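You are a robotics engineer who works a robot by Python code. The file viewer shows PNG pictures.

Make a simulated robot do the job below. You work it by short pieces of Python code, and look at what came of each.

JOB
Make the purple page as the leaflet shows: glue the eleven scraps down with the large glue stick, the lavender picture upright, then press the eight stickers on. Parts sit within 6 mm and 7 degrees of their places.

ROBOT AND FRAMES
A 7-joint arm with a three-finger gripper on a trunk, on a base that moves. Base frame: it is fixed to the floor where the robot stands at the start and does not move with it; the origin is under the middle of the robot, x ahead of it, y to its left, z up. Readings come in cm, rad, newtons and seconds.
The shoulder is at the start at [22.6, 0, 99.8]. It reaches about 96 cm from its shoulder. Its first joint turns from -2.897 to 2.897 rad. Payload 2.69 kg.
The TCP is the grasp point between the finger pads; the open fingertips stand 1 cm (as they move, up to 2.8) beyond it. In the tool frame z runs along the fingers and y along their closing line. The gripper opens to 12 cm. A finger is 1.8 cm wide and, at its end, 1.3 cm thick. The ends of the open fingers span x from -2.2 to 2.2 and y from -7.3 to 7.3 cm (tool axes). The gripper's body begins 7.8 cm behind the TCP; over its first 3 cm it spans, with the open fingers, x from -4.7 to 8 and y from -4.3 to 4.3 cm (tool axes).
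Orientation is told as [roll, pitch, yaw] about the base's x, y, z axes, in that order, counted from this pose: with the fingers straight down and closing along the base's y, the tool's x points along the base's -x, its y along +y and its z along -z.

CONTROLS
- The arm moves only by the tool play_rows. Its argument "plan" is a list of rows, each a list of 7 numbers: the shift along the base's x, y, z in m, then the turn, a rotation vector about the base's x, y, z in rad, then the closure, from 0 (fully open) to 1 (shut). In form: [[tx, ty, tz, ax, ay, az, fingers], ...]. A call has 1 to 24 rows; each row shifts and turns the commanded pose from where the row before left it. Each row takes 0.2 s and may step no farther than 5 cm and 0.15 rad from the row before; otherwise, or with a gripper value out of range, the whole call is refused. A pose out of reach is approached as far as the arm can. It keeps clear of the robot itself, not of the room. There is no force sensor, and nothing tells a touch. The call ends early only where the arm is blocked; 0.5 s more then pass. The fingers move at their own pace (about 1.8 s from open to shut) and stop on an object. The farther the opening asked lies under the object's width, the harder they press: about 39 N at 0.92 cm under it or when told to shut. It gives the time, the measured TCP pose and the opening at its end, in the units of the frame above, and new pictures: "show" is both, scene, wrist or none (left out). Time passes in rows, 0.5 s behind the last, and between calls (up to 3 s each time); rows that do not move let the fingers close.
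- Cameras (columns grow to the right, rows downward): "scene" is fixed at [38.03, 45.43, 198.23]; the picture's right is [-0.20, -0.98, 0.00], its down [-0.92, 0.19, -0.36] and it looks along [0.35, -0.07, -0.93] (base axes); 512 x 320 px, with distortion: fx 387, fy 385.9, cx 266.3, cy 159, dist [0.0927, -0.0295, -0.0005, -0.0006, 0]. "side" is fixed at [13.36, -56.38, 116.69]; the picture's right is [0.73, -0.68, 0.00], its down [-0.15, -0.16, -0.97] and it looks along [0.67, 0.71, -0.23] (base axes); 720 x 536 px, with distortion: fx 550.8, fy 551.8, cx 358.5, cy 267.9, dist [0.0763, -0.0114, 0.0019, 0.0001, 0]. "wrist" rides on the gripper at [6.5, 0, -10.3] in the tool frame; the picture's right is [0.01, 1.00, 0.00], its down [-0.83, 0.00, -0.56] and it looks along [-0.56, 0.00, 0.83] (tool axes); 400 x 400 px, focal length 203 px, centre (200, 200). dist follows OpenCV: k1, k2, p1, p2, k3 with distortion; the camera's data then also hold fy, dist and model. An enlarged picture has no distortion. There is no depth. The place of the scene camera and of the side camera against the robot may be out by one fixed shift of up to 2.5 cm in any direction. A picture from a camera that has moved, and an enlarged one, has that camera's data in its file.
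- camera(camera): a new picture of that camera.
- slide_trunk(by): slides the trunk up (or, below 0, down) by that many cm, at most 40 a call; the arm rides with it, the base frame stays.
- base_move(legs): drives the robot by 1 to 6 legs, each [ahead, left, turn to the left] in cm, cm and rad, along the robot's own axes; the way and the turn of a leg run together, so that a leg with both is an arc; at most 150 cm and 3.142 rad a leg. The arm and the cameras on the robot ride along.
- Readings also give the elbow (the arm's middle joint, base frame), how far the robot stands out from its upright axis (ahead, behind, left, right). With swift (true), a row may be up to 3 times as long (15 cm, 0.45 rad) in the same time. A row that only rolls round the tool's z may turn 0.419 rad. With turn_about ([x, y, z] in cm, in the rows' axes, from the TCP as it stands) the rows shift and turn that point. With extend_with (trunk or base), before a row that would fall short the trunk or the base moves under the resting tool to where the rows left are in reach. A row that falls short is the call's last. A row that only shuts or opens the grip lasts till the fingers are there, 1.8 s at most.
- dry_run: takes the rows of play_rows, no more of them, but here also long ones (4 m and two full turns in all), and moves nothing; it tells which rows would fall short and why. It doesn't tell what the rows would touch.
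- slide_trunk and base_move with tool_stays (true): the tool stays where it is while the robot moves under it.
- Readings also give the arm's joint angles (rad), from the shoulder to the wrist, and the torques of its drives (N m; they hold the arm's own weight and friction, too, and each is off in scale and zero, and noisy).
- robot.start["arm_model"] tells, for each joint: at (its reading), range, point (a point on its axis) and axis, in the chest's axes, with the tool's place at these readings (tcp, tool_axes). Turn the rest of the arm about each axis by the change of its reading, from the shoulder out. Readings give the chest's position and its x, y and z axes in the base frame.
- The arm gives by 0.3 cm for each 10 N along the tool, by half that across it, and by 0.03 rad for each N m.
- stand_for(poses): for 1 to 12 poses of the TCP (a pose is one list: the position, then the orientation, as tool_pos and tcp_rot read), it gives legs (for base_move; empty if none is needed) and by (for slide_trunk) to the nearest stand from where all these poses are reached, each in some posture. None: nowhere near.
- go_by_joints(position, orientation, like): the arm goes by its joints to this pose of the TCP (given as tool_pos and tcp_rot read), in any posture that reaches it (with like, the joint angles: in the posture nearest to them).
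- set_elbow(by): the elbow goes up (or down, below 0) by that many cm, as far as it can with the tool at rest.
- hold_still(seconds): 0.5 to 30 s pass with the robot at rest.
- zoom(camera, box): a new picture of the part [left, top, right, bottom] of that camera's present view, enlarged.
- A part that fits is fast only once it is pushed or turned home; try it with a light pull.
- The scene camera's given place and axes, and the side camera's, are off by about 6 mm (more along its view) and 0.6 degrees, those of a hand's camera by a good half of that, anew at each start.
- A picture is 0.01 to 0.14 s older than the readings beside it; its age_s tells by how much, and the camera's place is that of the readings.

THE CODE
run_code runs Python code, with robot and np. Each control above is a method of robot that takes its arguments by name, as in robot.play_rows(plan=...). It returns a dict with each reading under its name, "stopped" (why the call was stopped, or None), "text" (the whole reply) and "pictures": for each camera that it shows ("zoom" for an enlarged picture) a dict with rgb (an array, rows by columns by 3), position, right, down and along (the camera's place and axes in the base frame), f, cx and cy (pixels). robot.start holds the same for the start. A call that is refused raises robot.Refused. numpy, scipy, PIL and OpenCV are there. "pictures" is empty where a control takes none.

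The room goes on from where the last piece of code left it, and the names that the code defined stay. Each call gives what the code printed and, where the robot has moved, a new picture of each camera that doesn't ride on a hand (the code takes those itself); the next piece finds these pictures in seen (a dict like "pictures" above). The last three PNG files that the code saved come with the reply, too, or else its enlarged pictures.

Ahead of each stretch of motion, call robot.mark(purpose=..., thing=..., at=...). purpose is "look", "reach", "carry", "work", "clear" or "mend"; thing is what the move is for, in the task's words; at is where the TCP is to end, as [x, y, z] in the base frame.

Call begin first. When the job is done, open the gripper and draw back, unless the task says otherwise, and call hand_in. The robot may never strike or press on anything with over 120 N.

Request:
begin()

```text
The code runs in /workdir/runs/start0.
time_s: 0.0
tool_pos: [55.66, 14.36, 111.03]
tcp_rot: [0.001, 0.0, -0.001]
gripper_width: 12.01
joint angles: [0.726, 2.11, -0.977, 1.812, -0.859, 1.922, -1.756]
joint torques: [1.03, 11.3, 6.69, -4.5, 0.03, 0.03, 0.06]
elbow: [46.8, -17.71, 120.15]
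trunk travel left (down, up): [-57.5, 3.8]
robot x, y, heading: [-0.12, 0.33, 0.003]
stands out: [60.3, 30.6, 30.6, 30.6]
chest position: [12.62, 0.08, 99.61]
chest axes: [[1.0, 0.0, 0.0], [0.0, 1.0, 0.0], [0.0, 0.0, 1.0]]
at 0 s; pictures: scene, side
```

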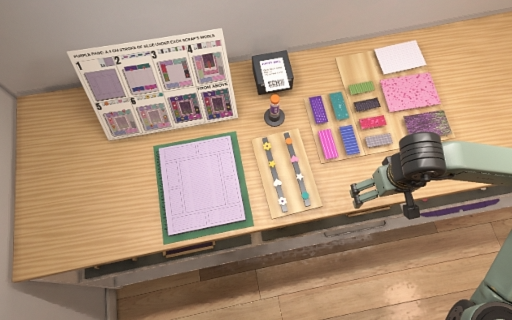

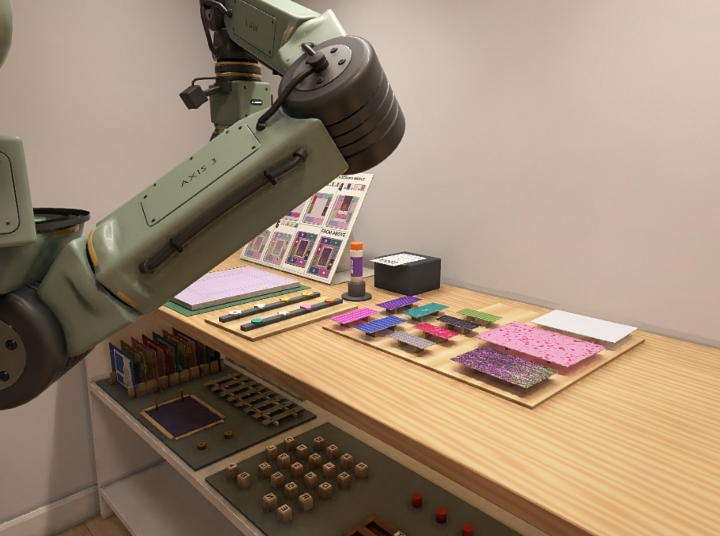

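```python
from PIL import Image
import os
print(os.getcwd())
print(robot.start.keys())
print(robot.start['arm_model'])
def save(p,name,scale=1):
    im=Image.fromarray(p['rgb'])
    if scale!=1: im=im.resize((int(im.width*scale),int(im.height*scale)),Image.LANCZOS)
    im.save(name)
r=robot.zoom(camera='scene',box=[60,20,250,145]); z1=r['pictures']['zoom']; print(r['text']); print({k:v for k,v in z1.items() if k!='rgb'}, z1['rgb'].shape)
save(z1,'a.png')
r=robot.zoom(camera='scene',box=[145,120,335,250]); z2=r['pictures']['zoom'];save(z2,'b.png')
r=robot.zoom(camera='scene',box=[290,30,470,170]); z3=r['pictures']['zoom'];save(z3,'c.png')
```

```text
/workdir/runs/start0
dict_keys(['stopped', 'text', 'time_s', 'tool_pos', 'tcp_rot', 'gripper_width', 'joint angles', 'joint torques', 'elbow', 'trunk travel left (down, up)', 'robot x, y, heading', 'stands out', 'chest position', 'chest axes', 'pictures', 'arm_model'])
{'at': [0.72641, 2.11045, -0.97669, 1.81148, -0.85923, 1.92126, -1.75632], 'range': [[-2.86234, 2.86234], [-1.15192, 2.16421], [-2.56563, 2.56563], [0.03491, 2.56563], [-2.86234, 2.86234], [-2.00713, 2.00713], [-3.00197, 3.00197]], 'point': [[10.0, 0.0, 10.0], [10.0, 0.0, 0.0], [16.93, -6.15, 5.55], [34.27, -17.65, 20.19], [38.74, -8.29, 26.32], [42.97, 14.3, 34.74], [42.97, 14.31, 27.74]], 'axis': [[0.0, 0.0, -1.0], [-0.6641, -0.7476, 0.0], [0.6414, -0.5698, 0.5138], [-0.6901, -0.1357, 0.7109], [0.1727, 0.923, 0.3439], [-0.9829, 0.1841, -0.0004], [0.0005, 0.0005, -1.0]], 'slides': [False, False, False, False, False, False, False], 'tcp': [42.98, 14.32, 11.2], 'tool_axes': [[-1.0, -0.0004, -0.0005], [-0.0004, 1.0, 0.0005], [0.0005, 0.0005, -1.0]]}
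2.58 times; it has an f, cx and cy of its own
{'position': array([ 38.03,  45.43, 198.23]), 'right': array([-0.2039, -0.979 ,  0.    ]), 'down': array([-0.9151,  0.1906, -0.3555]), 'along': array([ 0.348 , -0.0725, -0.9347]), 'f': 998.2, 'cx': 536.5, 'cy': 355.2, 'age_s': 0.089} (320, 512, 3)
at 0 s; pictures: a.png, b.png, c.png
```

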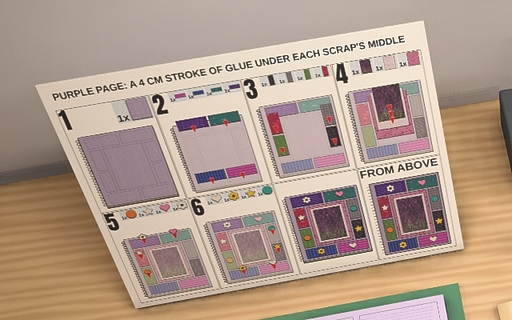

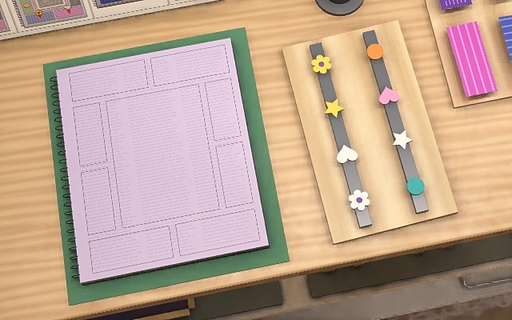

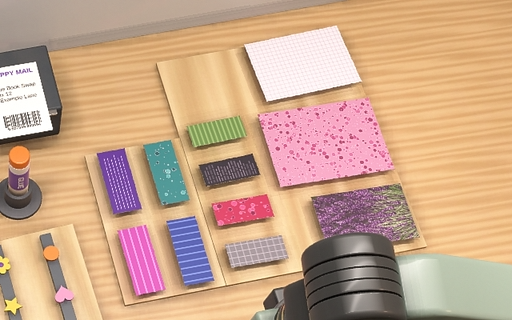

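```python
def zm(cam,box,name=None,scale=2):
    p=robot.zoom(camera=cam,box=box)['pictures']['zoom']
    if name: save(p,name,scale)
    return p
za=zm('scene',[70,45,155,100],'a.png')
zb=zm('scene',[145,30,230,90],'b.png')
zc=zm('scene',[85,90,170,143],'c.png')
```

```text
at 0 s; pictures: a.png, b.png, c.png
```

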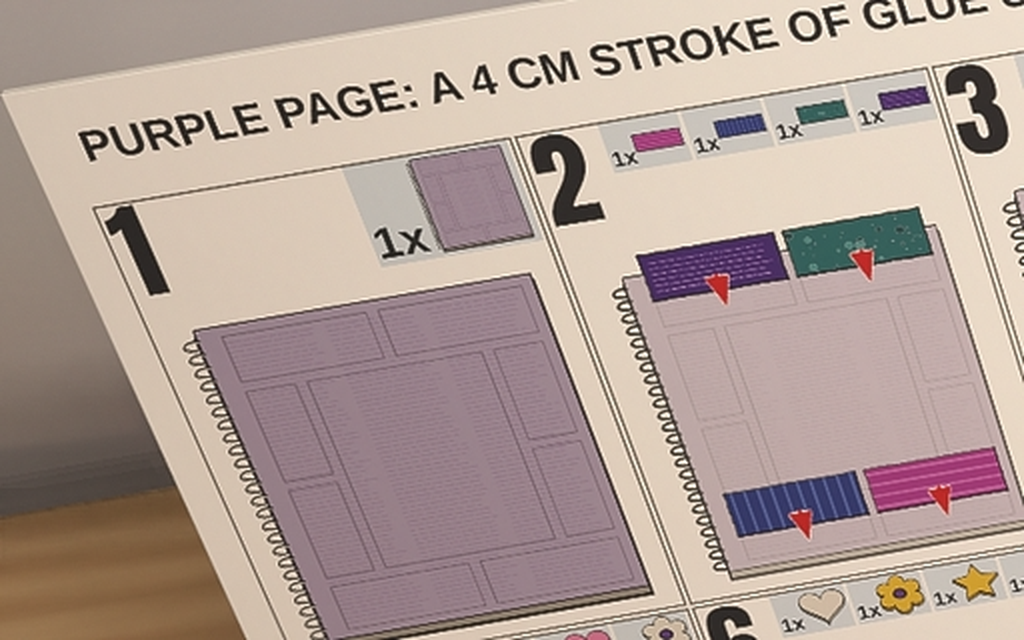

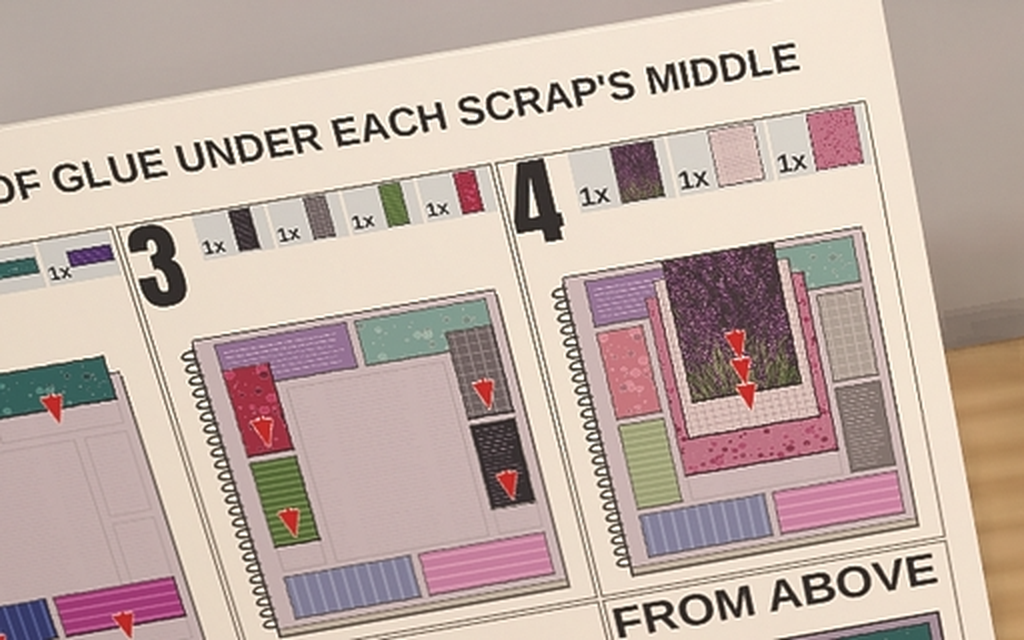

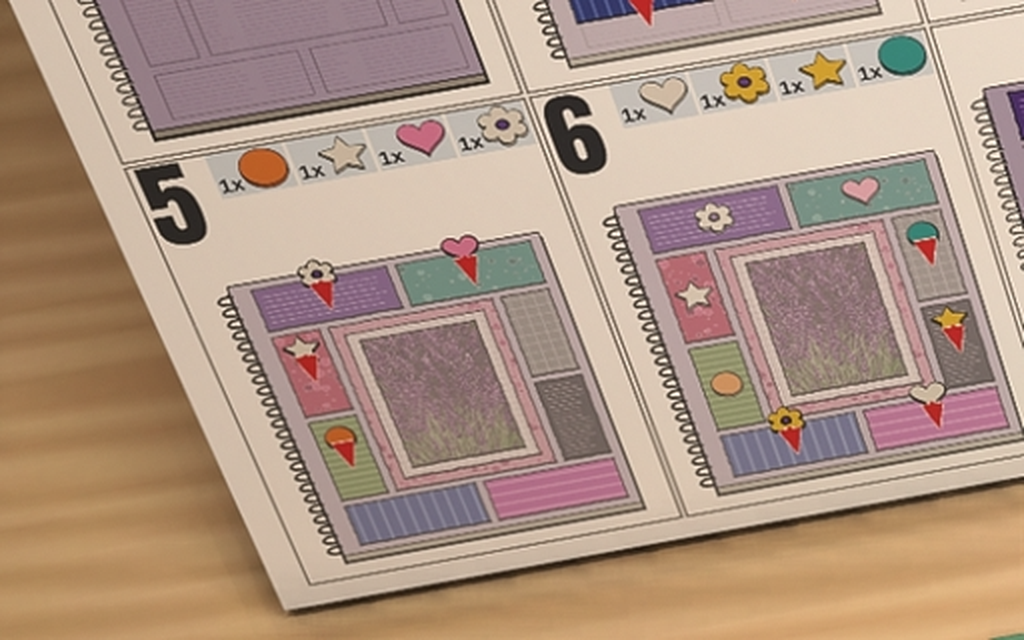

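```python
zd=zm('scene',[160,75,245,128],'a.png')
ze=zm('scene',[235,45,320,130],'b.png')
zf=zm('side',[320,225,450,315],'c.png',1.5)
```

```text
at 0 s; pictures: a.png, b.png, c.png
```

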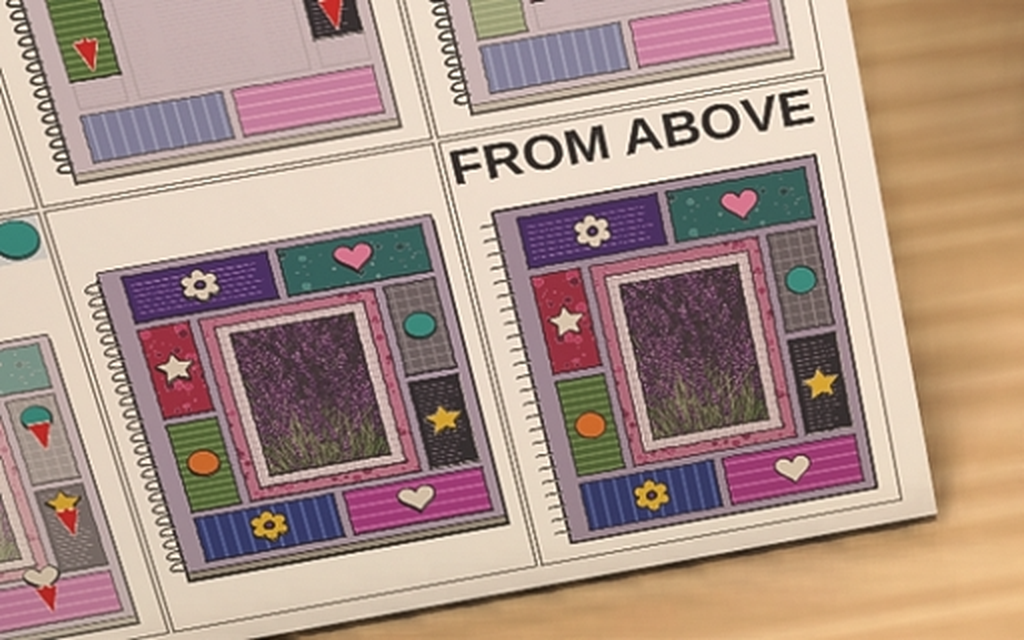

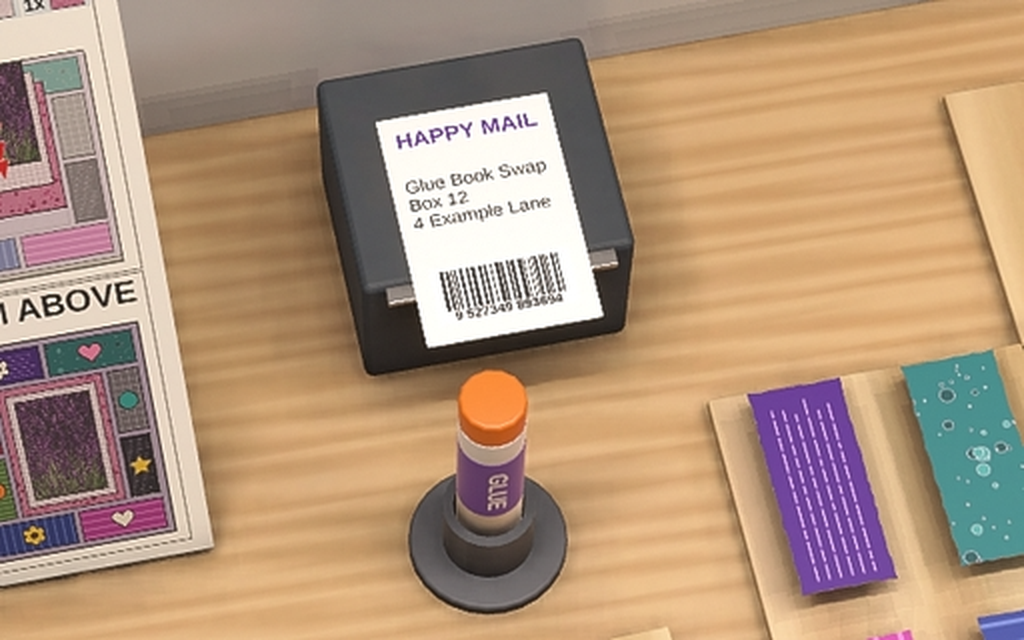

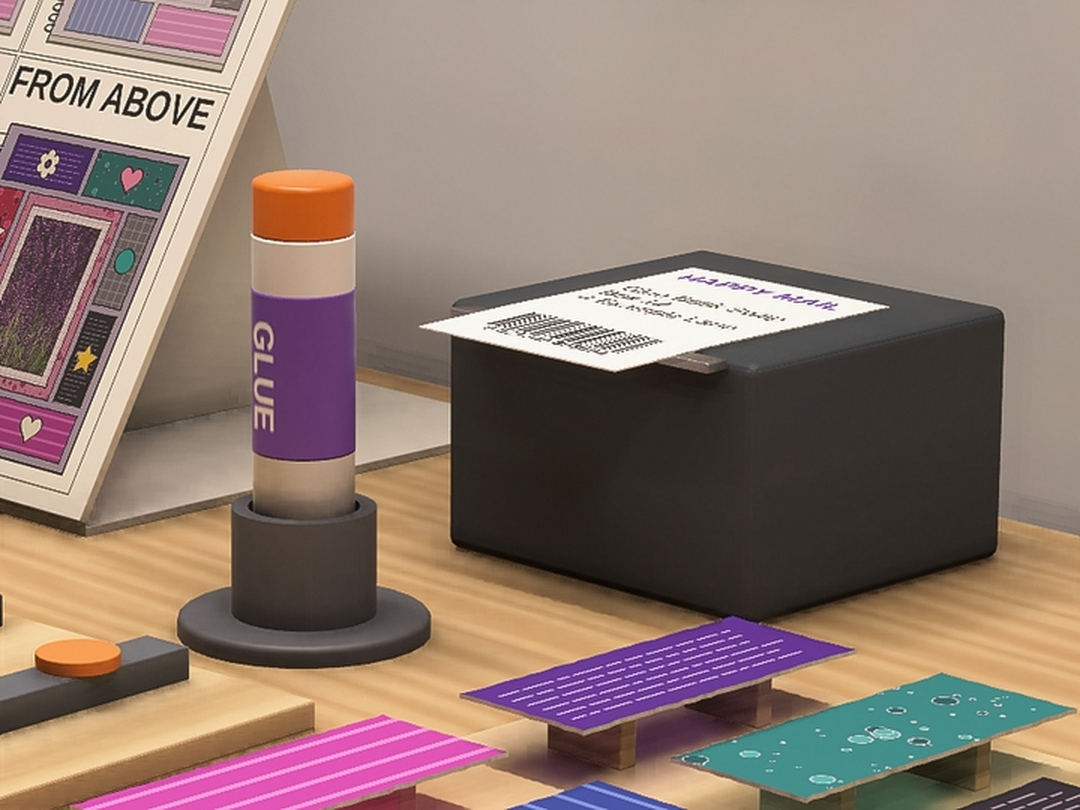

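```python
s1=zm('side',[320,280,480,375],'a.png',1.5)
s2=zm('side',[440,295,650,415],'b.png',1.5)
s3=zm('side',[165,255,355,350],'c.png',1.5)
```

```text
at 0 s; pictures: a.png, b.png, c.png
```

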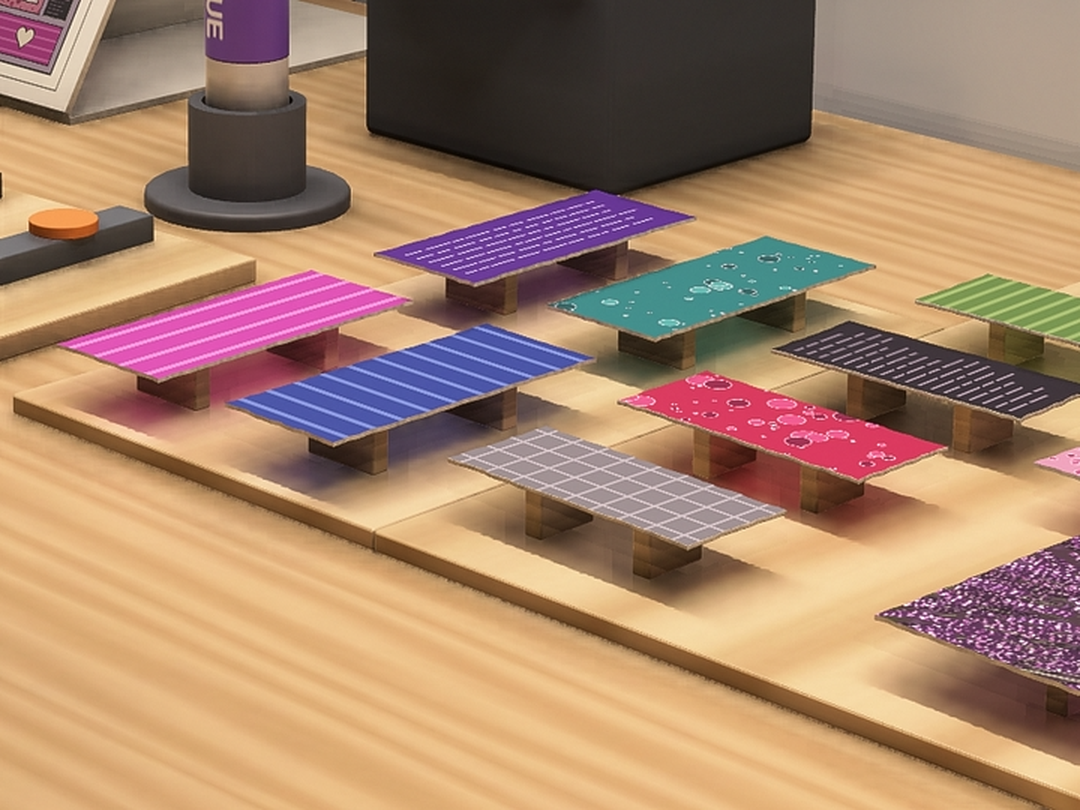

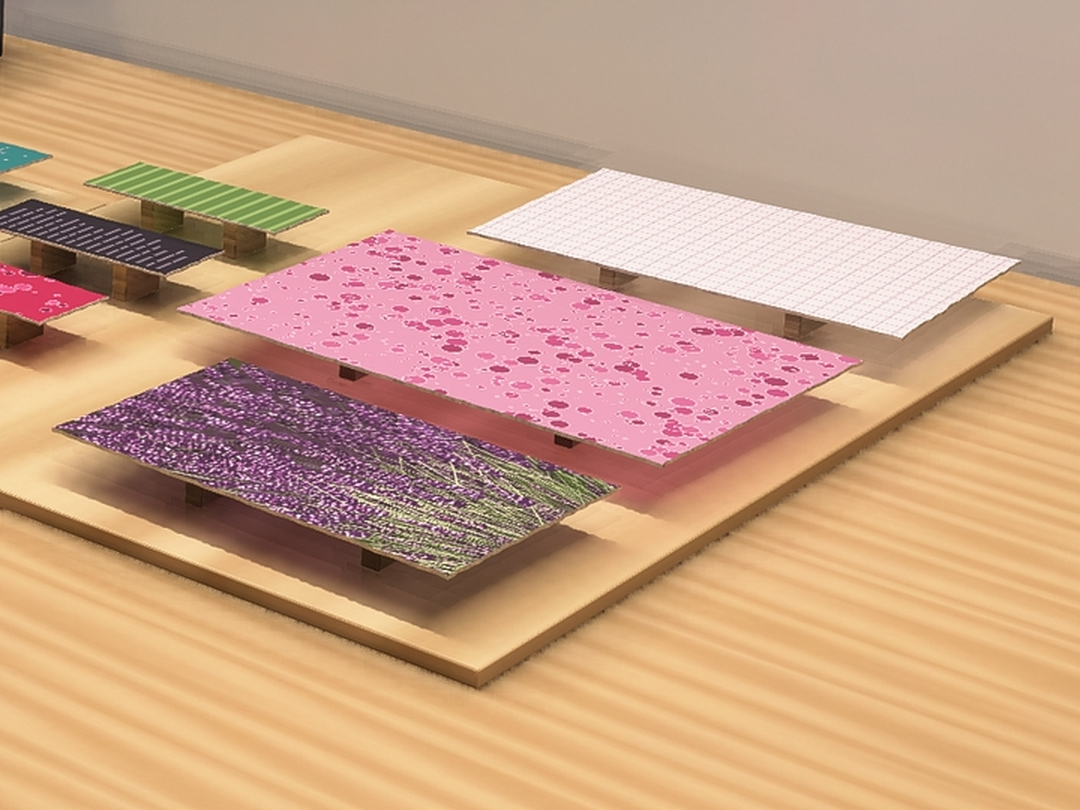

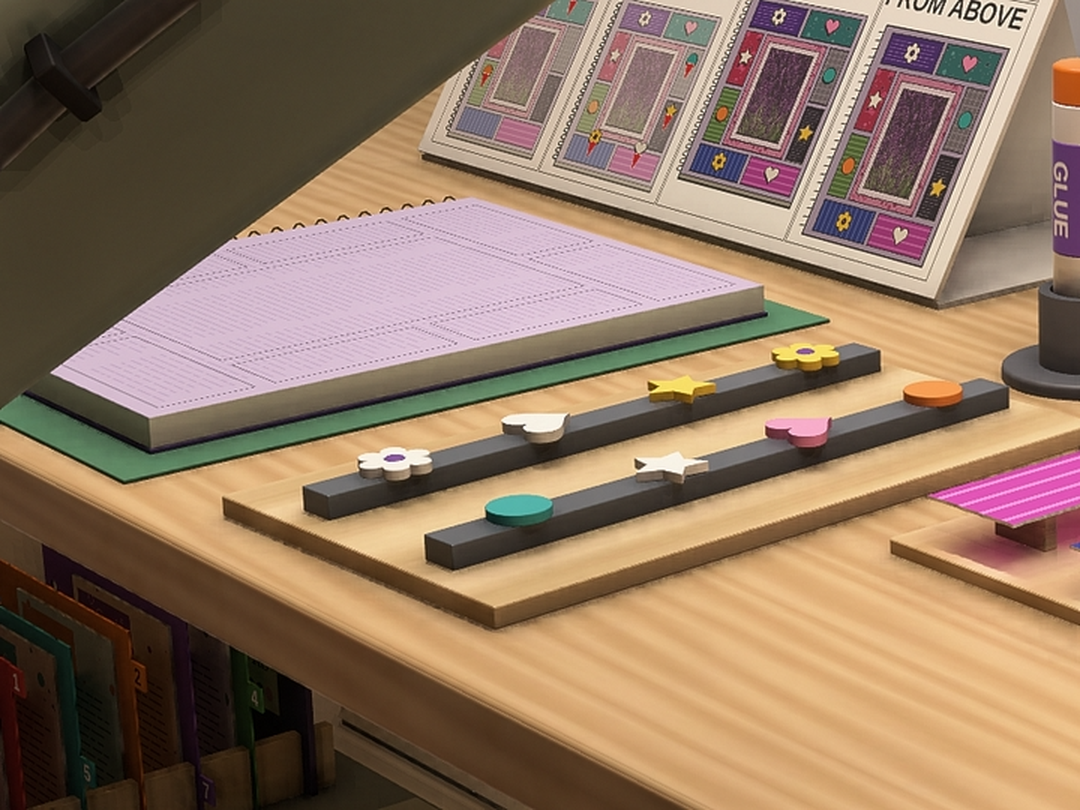

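```python
import cv2
from scipy.spatial.transform import Rotation as Rot
from scipy.optimize import least_squares
r=robot.camera(camera='wrist'); print(r['text']); w0=r['pictures']['wrist']; print({k:v for k,v in w0.items() if k!='rgb'})
save(w0,'a.png',2.5)
sc=robot.camera(camera='scene')['pictures']['scene']; sd=robot.camera(camera='side')['pictures']['side']
print({k:v for k,v in sc.items() if k!='rgb'});print({k:v for k,v in sd.items() if k!='rgb'})
save(sc,'b.png',2)
```

```text
taken
{'position': array([ 49.04,  14.24, 121.17]), 'right': array([-0.0049,  1.    , -0.    ]), 'down': array([0.8304, 0.004 , 0.5571]), 'along': array([ 0.5571,  0.0027, -0.8304]), 'f': 203.1, 'cx': 200.0, 'cy': 200.0, 'age_s': 0.076}
{'position': array([ 38.03,  45.43, 198.23]), 'right': array([-0.2039, -0.979 ,  0.    ]), 'down': array([-0.9151,  0.1906, -0.3555]), 'along': array([ 0.348 , -0.0725, -0.9347]), 'f': 387.0, 'cx': 266.3, 'cy': 159.0, 'fy': 385.9, 'dist': array([ 0.0927, -0.0295, -0.0005, -0.0006,  0.    ]), 'model': 'radial', 'age_s': 0.089}
{'position': array([ 13.36, -56.38, 116.69]), 'right': array([ 0.7289, -0.6846,  0.    ]), 'down': array([-0.1549, -0.1649, -0.9741]), 'along': array([ 0.6668,  0.71  , -0.2263]), 'f': 550.8, 'cx': 358.5, 'cy': 267.9, 'fy': 551.8, 'dist': array([ 0.0763, -0.0114,  0.0019,  0.0001,  0.    ]), 'model': 'radial', 'age_s': 0.065}
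at 0 s; pictures: a.png, b.png
```

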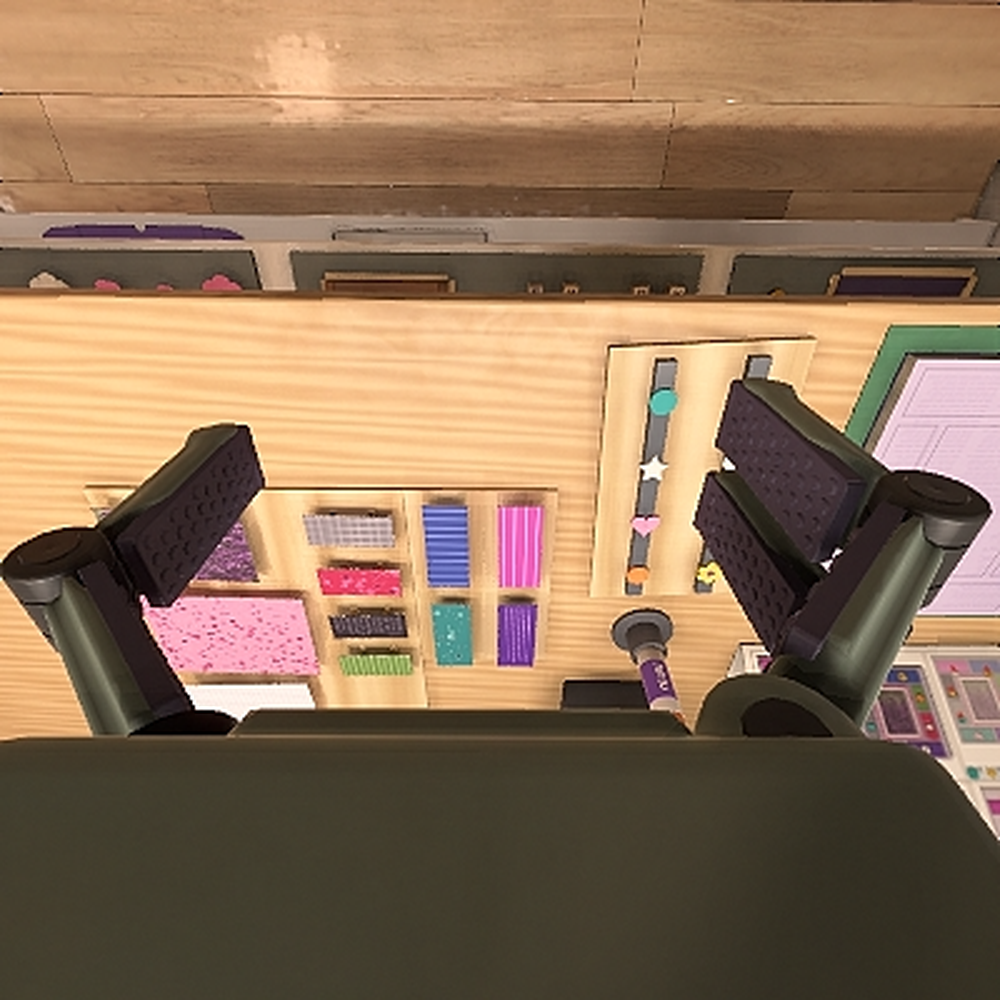

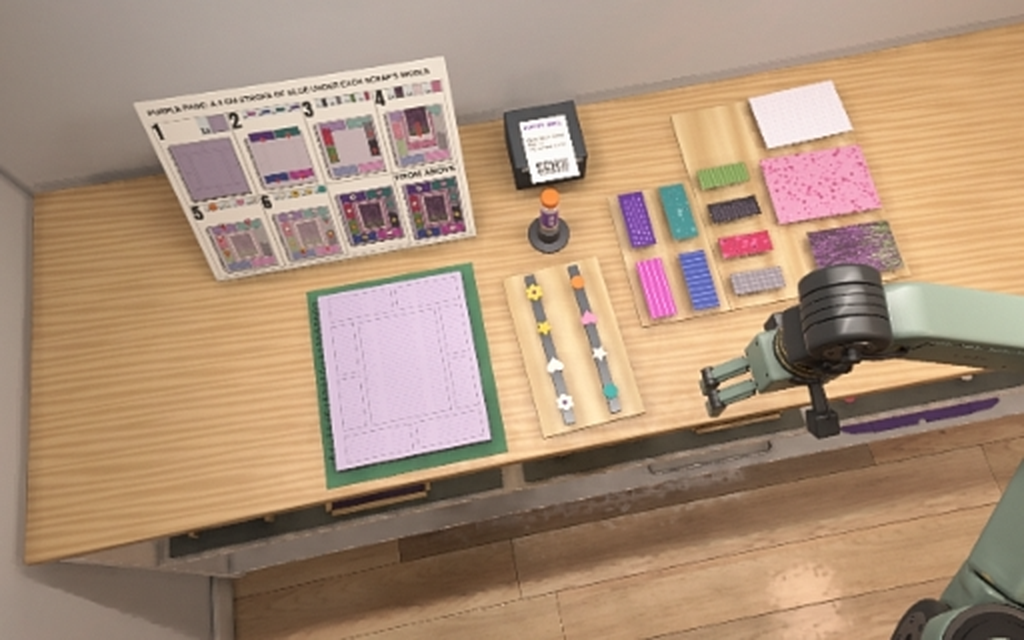

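```python
def axes(p): return np.array([p['right'],p['down'],p['along']],float)
def ray(p,uv,s=1):
    u,v=np.array(uv,float)/s
    fy=p.get('fy',p['f'])
    x=(u-p['cx'])/p['f']; y=(v-p['cy'])/fy
    if 'dist' in p:
        x,y=cv2.undistortPoints(np.array([[[x,y]]]),np.eye(3),np.array(p['dist']))[0,0]
    d=axes(p).T@np.array([x,y,1.]); return np.array(p['position'],float),d/np.linalg.norm(d)
def proj(p,X,s=1):
    X=np.array(X,float); c=(X-p['position'])@axes(p).T
    x=c[...,0]/c[...,2]; y=c[...,1]/c[...,2]
    if 'dist' in p:
        k1,k2,p1,p2,k3=p['dist']; r2=x*x+y*y; k=1+k1*r2+k2*r2**2+k3*r2**3
        x,y=x*k+2*p1*x*y+p2*(r2+2*x*x), y*k+p1*(r2+2*y*y)+2*p2*x*y
    return np.stack([x*p['f']+p['cx'],y*p.get('fy',p['f'])+p['cy']],-1)*s
def onz(p,uv,z,s=1):
    o,d=ray(p,uv,s); return o+d*(z-o[2])/d[2]
def tri(rays):
    A=np.zeros((3,3));b=np.zeros(3)
    for o,d in rays:
        M=np.eye(3)-np.outer(d,d);A+=M;b+=M@o
    X=np.linalg.solve(A,b)
    return X,[round(float(np.linalg.norm(np.cross(X-o,d))),2) for o,d in rays]
np.set_printoptions(precision=2,suppress=True,linewidth=150)
for a,b,c in [((97,153),(598,191),(534,666)),((125,149),(696,217),(497,666)),((140,209),(472,283),(497,603)),((111,214),(374,254),(539,603))]:
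    print(tri([ray(z3,a),ray(s1,b,1.5)]), tri([ray(z3,a),ray(s1,b,1.5),ray(w0,c,2.5)]), tri([ray(z3,a),ray(w0,c,2.5)]), tri([ray(s1,b,1.5),ray(w0,c,2.5)]))
print('page')
for a,b in [((57,69),(474,198)),((231,38),(764,285)),((269,246),(151,418))]:
    print(tri([ray(z2,a),ray(s3,b,1.5)]))
print('glue',tri([ray(ze,(493,398),2),ray(zf,(303,180),1.5)]))
```

```text
(array([98.66, 18.48, 84.58]), [0.35, 0.35]) (array([98.38, 18.41, 83.97]), [0.85, 0.5, 1.12]) (array([100.24,  18.09,  81.54]), [0.62, 0.62]) (array([97.12, 18.09, 84.3 ]), [0.64, 0.64])
(array([98.47, 14.34, 84.64]), [0.32, 0.32]) (array([98.18, 14.21, 84.08]), [0.8, 0.49, 1.07]) (array([100.21,  13.71,  81.45]), [0.48, 0.48]) (array([96.94, 13.92, 84.41]), [0.6, 0.6])
(array([88.77, 14.62, 84.5 ]), [0.26, 0.26]) (array([88.3 , 14.35, 83.99]), [0.85, 0.53, 1.19]) (array([90.58, 13.75, 80.44]), [0.43, 0.43]) (array([86.97, 13.87, 84.48]), [0.63, 0.63])
(array([88.9 , 18.8 , 84.41]), [0.24, 0.24]) (array([88.47, 18.62, 83.86]), [0.82, 0.54, 1.21]) (array([90.34, 18.32, 80.83]), [0.59, 0.59]) (array([87.2 , 18.14, 84.32]), [0.7, 0.7])
page
(array([91.2 , 69.27, 83.55]), [0.18, 0.18])
(array([90.86, 46.39, 83.71]), [0.2, 0.2])
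(array([63.01, 46.49, 83.57]), [0.09, 0.09])
glue (array([95.14, 30.96, 94.7 ]), [0.32, 0.32])
at 0 s; pictures: none, as the robot has not moved
```

```python
def tiles(cam,box,tw,th,ov=0.15):
    l,t,r,b=box; out=[]
    nx=max(1,int(np.ceil((r-l-tw)/(tw*(1-ov))))+1); ny=max(1,int(np.ceil((b-t-th)/(th*(1-ov))))+1)
    for x in np.linspace(l,max(l,r-tw),nx):
        for y in np.linspace(t,max(t,b-th),ny):
            out.append(robot.zoom(camera=cam,box=[int(x),int(y),int(x)+tw,int(y)+th])['pictures']['zoom'])
    return out
def ortho(ps,z,xr,yr,res=0.05,fix=None):
    # picture: up = +x, left = +y
    xs=np.arange(xr[1],xr[0],-res)-res/2; ys=np.arange(yr[1],yr[0],-res)-res/2
    X,Y=np.meshgrid(xs,ys,indexing='ij'); P=np.stack([X,Y,np.full_like(X,z)],-1)
    out=np.zeros(X.shape+(3,),np.uint8); best=np.zeros(X.shape)
    for p in ps:
        q=fix(p) if fix else p
        uv=proj(q,P); h,w=p['rgb'].shape[:2]
        m=np.minimum(np.minimum(uv[...,0],w-uv[...,0]),np.minimum(uv[...,1],h-uv[...,1]))
        m[((P-q['position'])@np.array(q['along']))<0]=0
        im=cv2.remap(p['rgb'],(uv[...,0]-.5).astype(np.float32),(uv[...,1]-.5).astype(np.float32),cv2.INTER_CUBIC)
        k=m>best; out[k]=im[k]; best[k]=m[k]
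    return out
import time
t0=time.time()
TS=tiles('scene',[145,30,465,250],85,53)
print(len(TS),time.time()-t0)
o=ortho(TS,84.5,(84,124),(-27,23),0.05); Image.fromarray(o).save('a.png')
o=ortho(TS,83.6,(58,100),(20,74),0.05); Image.fromarray(o).save('b.png')
TW=tiles('wrist',[30,125,400,290],100,100)
o=ortho(TW,84.3,(58,120),(-27,60),0.07); Image.fromarray(o).save('c.png')
print(time.time()-t0, robot.camera(camera='wrist').keys())
```

```text
25 17.92748188972473
38.00461173057556 dict_keys(['stopped', 'text', 'taken', 'pictures'])
at 0 s; pictures: a.png, b.png, c.png
```

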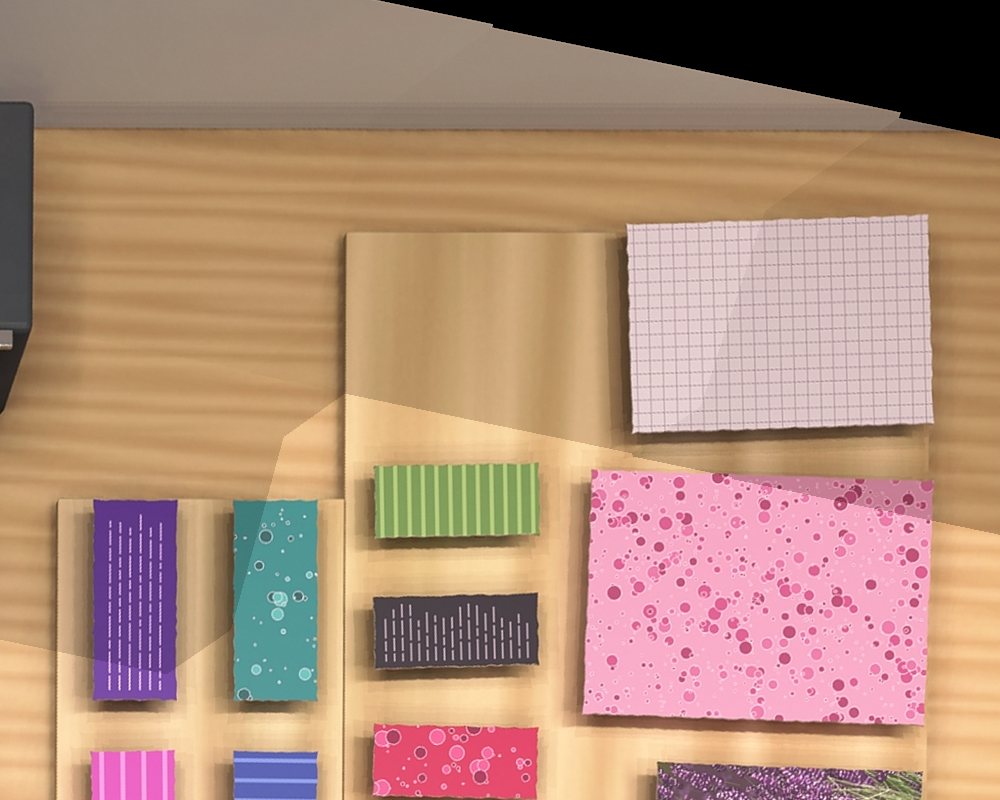

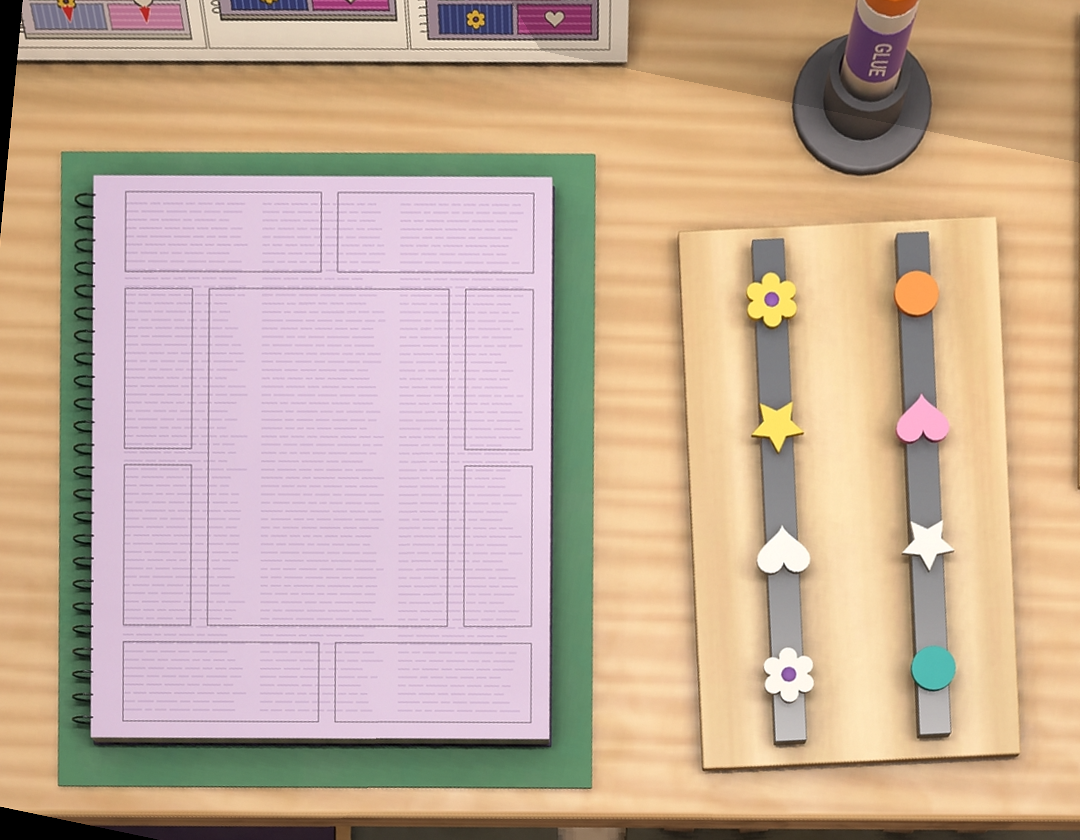

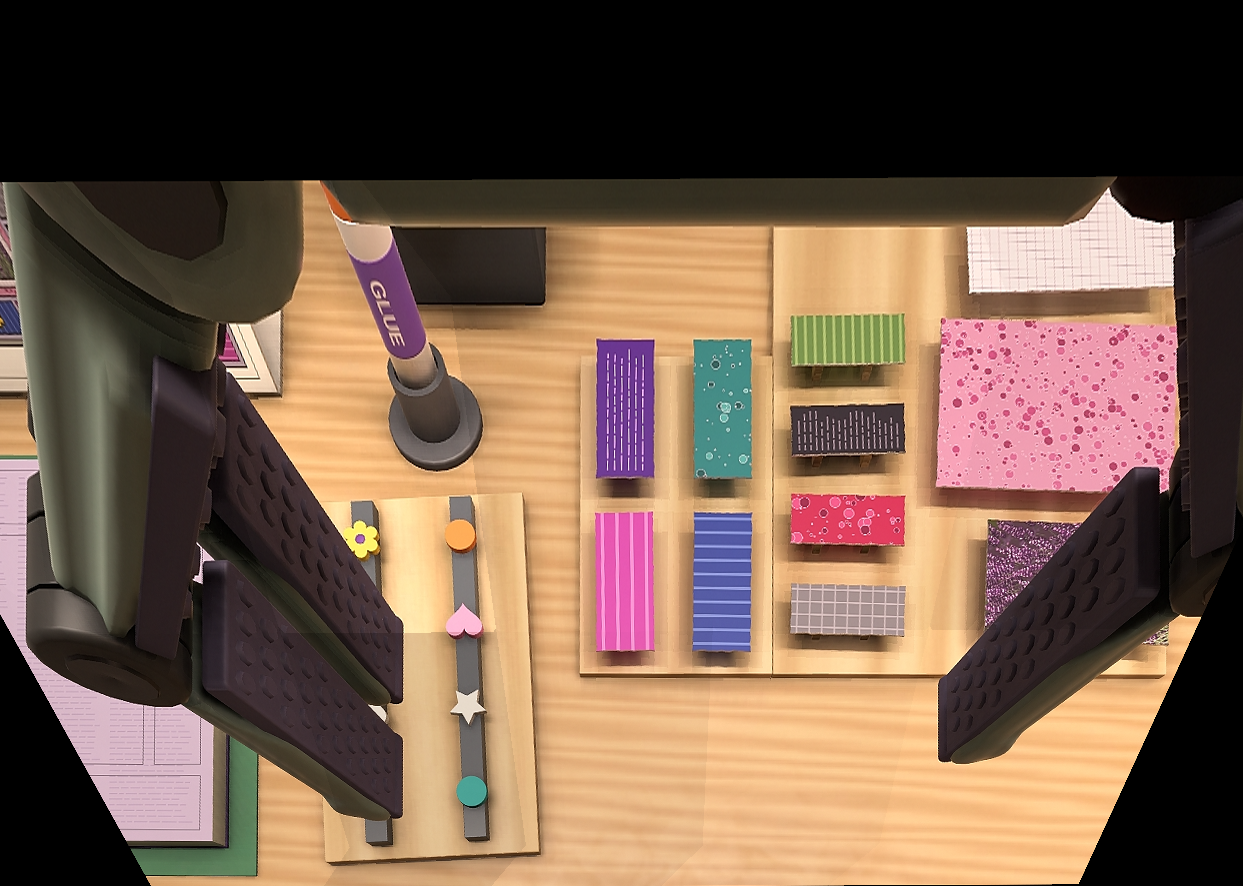

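```python
g1=zm('wrist',[0,150,130,280],'a.png',2)
g2=zm('wrist',[265,140,400,275],'b.png',2)
g3=zm('scene',[335,160,420,215],'c.png',2)
```

```text
at 0 s; pictures: a.png, b.png, c.png
```

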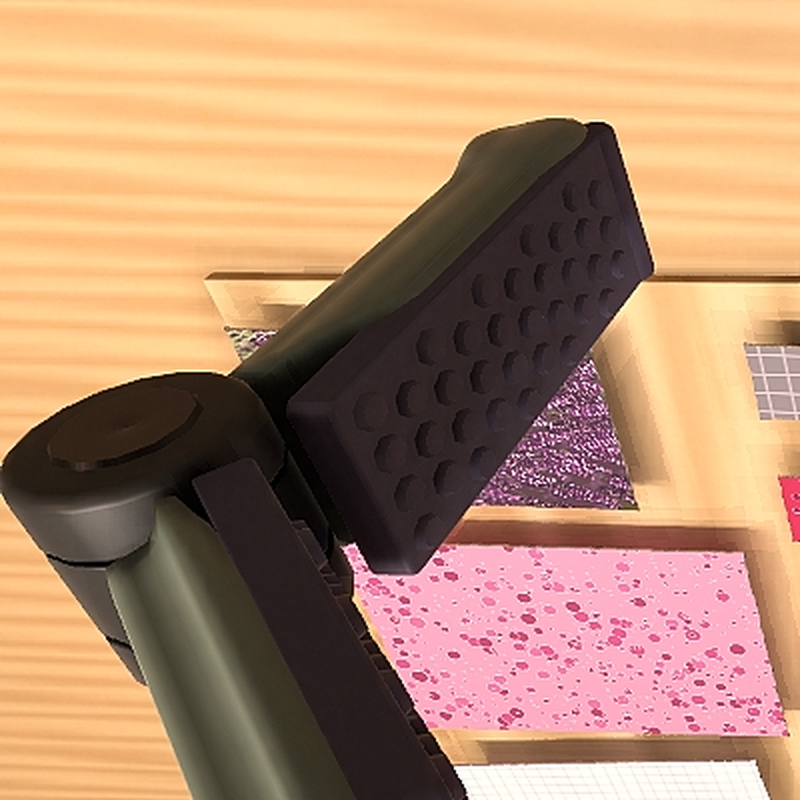

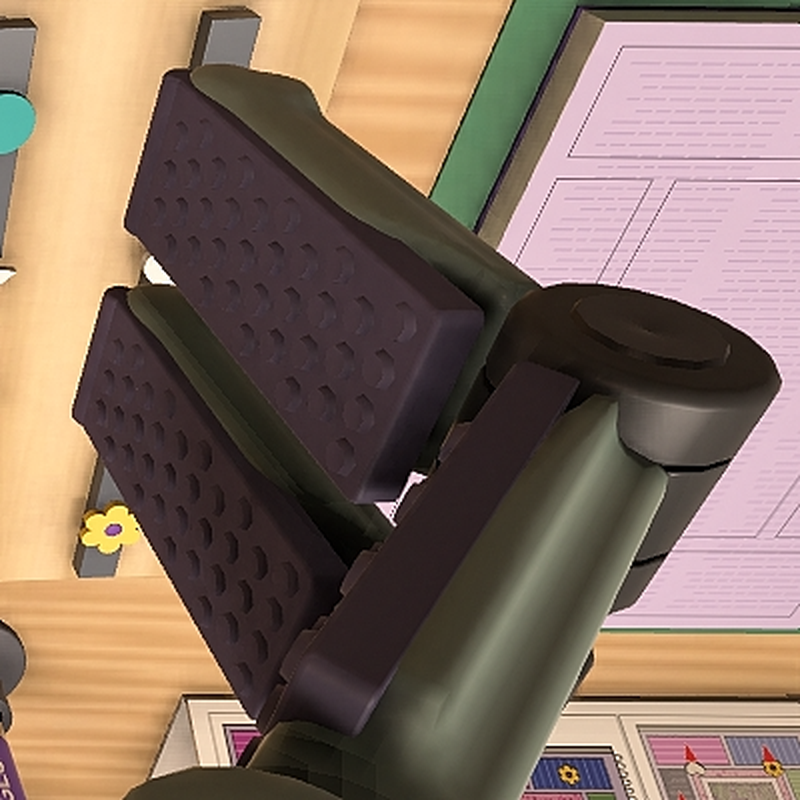

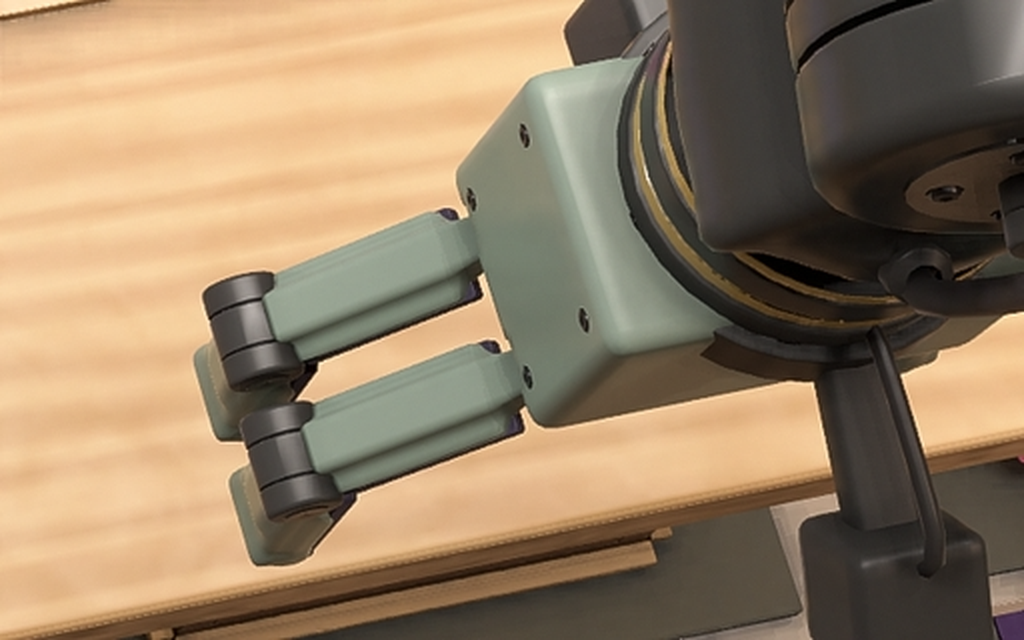

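```python
h1=zm('side',[445,330,565,410],'a.png',1.5)
h2=zm('side',[530,305,650,385],'b.png',1.5)
o=ortho(TS,84.5,(74,114),(-27,23),0.05); Image.fromarray(o).save('c.png')
```

```text
at 0 s; pictures: a.png, b.png, c.png
```

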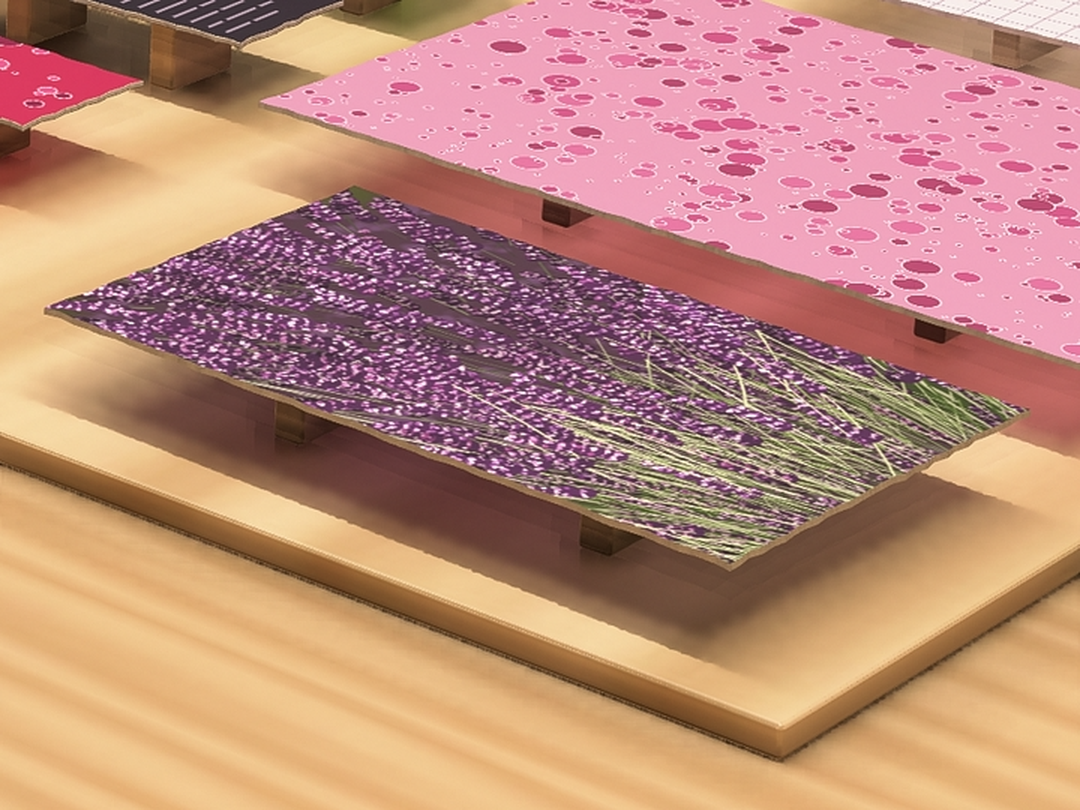

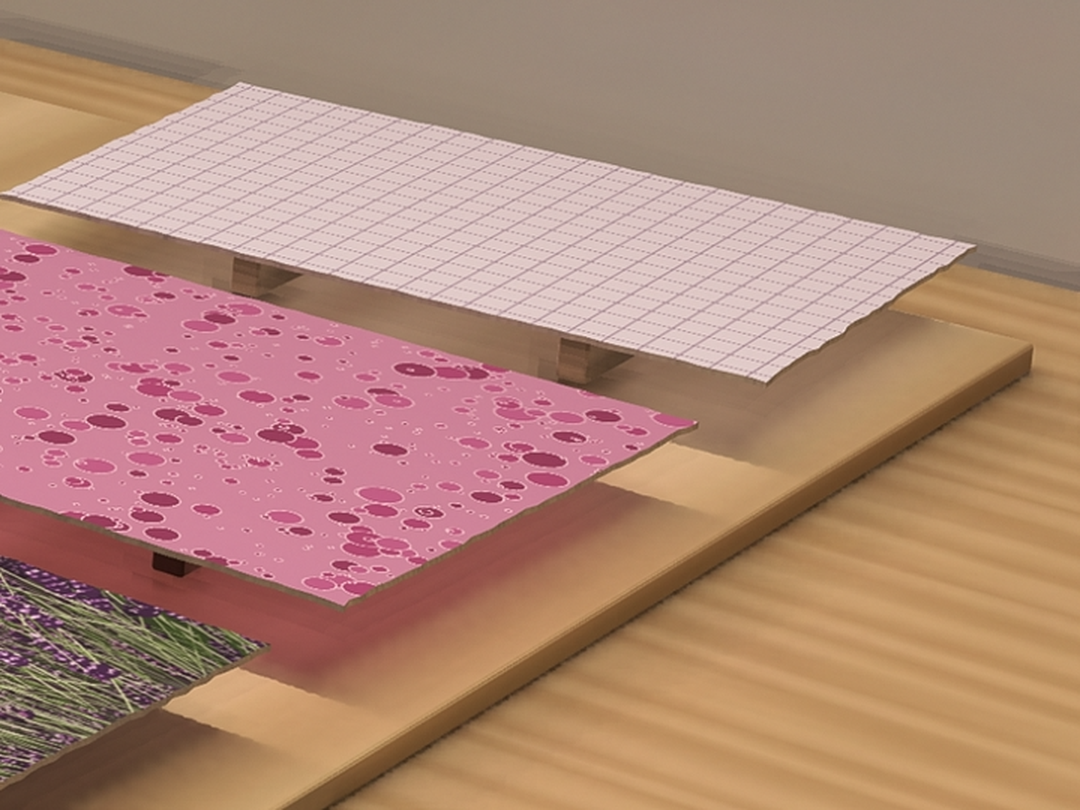

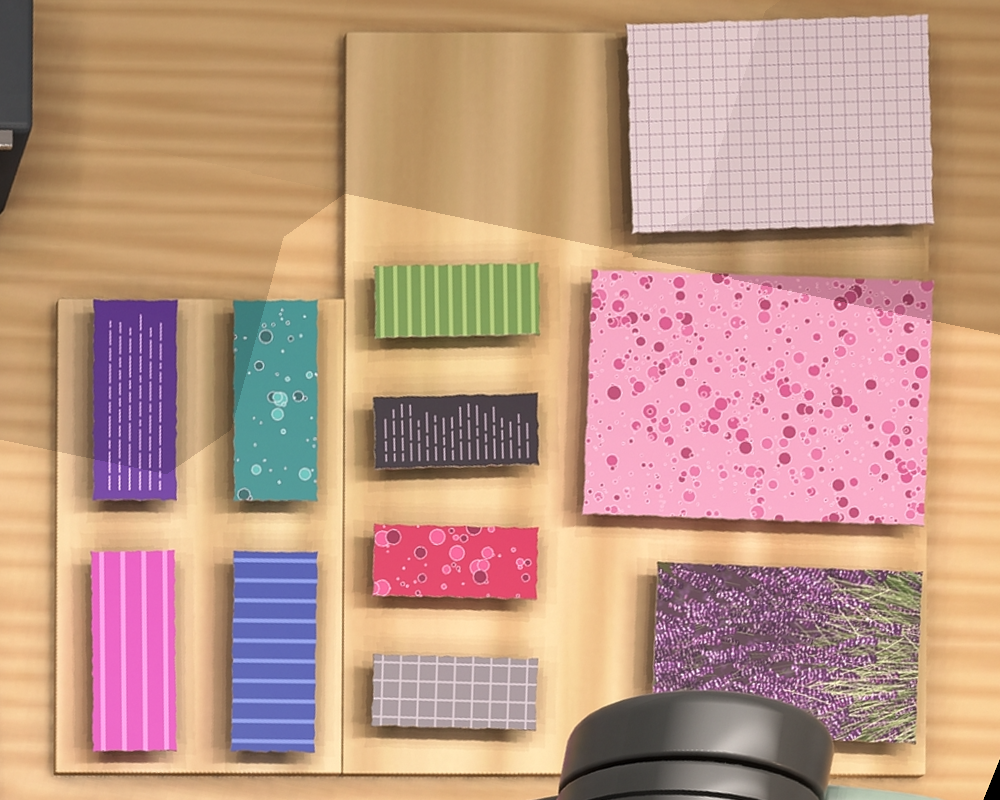

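```python
R0=np.diag([-1.,1,-1])
def toolR(rpy): return Rot.from_euler('xyz',rpy).as_matrix()@R0
P0=np.array(robot.start['tool_pos']); RT0=toolR(robot.start['tcp_rot'])
def totool(p,P,RT):
    q=dict(p); q['position']=RT.T@(np.array(p['position'])-P)
    for k in('right','down','along'): q[k]=RT.T@np.array(p[k])
    return q
wt=totool(w0,P0,RT0)
np.set_printoptions(precision=3)
print(wt['position'],wt['right'],wt['down'],wt['along'])
def onax(p,uv,ax,val,s=1):
    o,d=ray(p,uv,s); return o+d*(val-o[ax])/d[ax]
a=totool(g1,P0,RT0); b=totool(g2,P0,RT0)
for nm,p,uv,y in [('th tip+',a,(610,124),-6),('th tip-',a,(654,272),-6),('th base+',a,(333,405),-6),('th base-',a,(412,572),-6),
   ('f1 tip+',b,(166,72),6),('f1 tip-',b,(125,222),6),('f2 tip+',b,(104,290),6),('f2 tip-',b,(73,418),6),('f1 base+',b,(437,312),6),('f1 base-',b,(357,500),6)]:
    print(nm,onax(p,uv,1,y,2))
```

```text
[  6.62   -0.116 -10.14 ] [0.006 1.    0.001] [-0.83   0.005 -0.557] [-0.557  0.002  0.83 ]
th tip+ [ 1.414 -6.     0.695]
th tip- [-0.249 -6.     0.696]
th base+ [ 1.472 -6.    -3.675]
th base- [-0.032 -6.    -3.712]
f1 tip+ [1.842 6.    2.676]
f1 tip- [-0.023  6.     2.683]
f2 tip+ [-1.005  6.     2.75 ]
f2 tip- [-2.917  6.     2.651]
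f1 base+ [ 1.953  6.    -2.544]
f1 base- [ 0.175  6.    -2.599]
at 0 s; pictures: none, as the robot has not moved
```

```python
TD=tiles('side',[170,230,650,412],120,89)
print(len(TD))
o=ortho(TD,84.5,(74,114),(-27,23),0.05); Image.fromarray(o).save('a.png')
o=ortho(TD,83.6,(58,100),(20,74),0.05); Image.fromarray(o).save('b.png')
# leaflet panel, rectified
zl=robot.zoom(camera='scene',box=[180,80,265,133])['pictures']['zoom']
save(zl,'c.png',2)
```

```text
15
at 0 s; pictures: a.png, b.png, c.png
```

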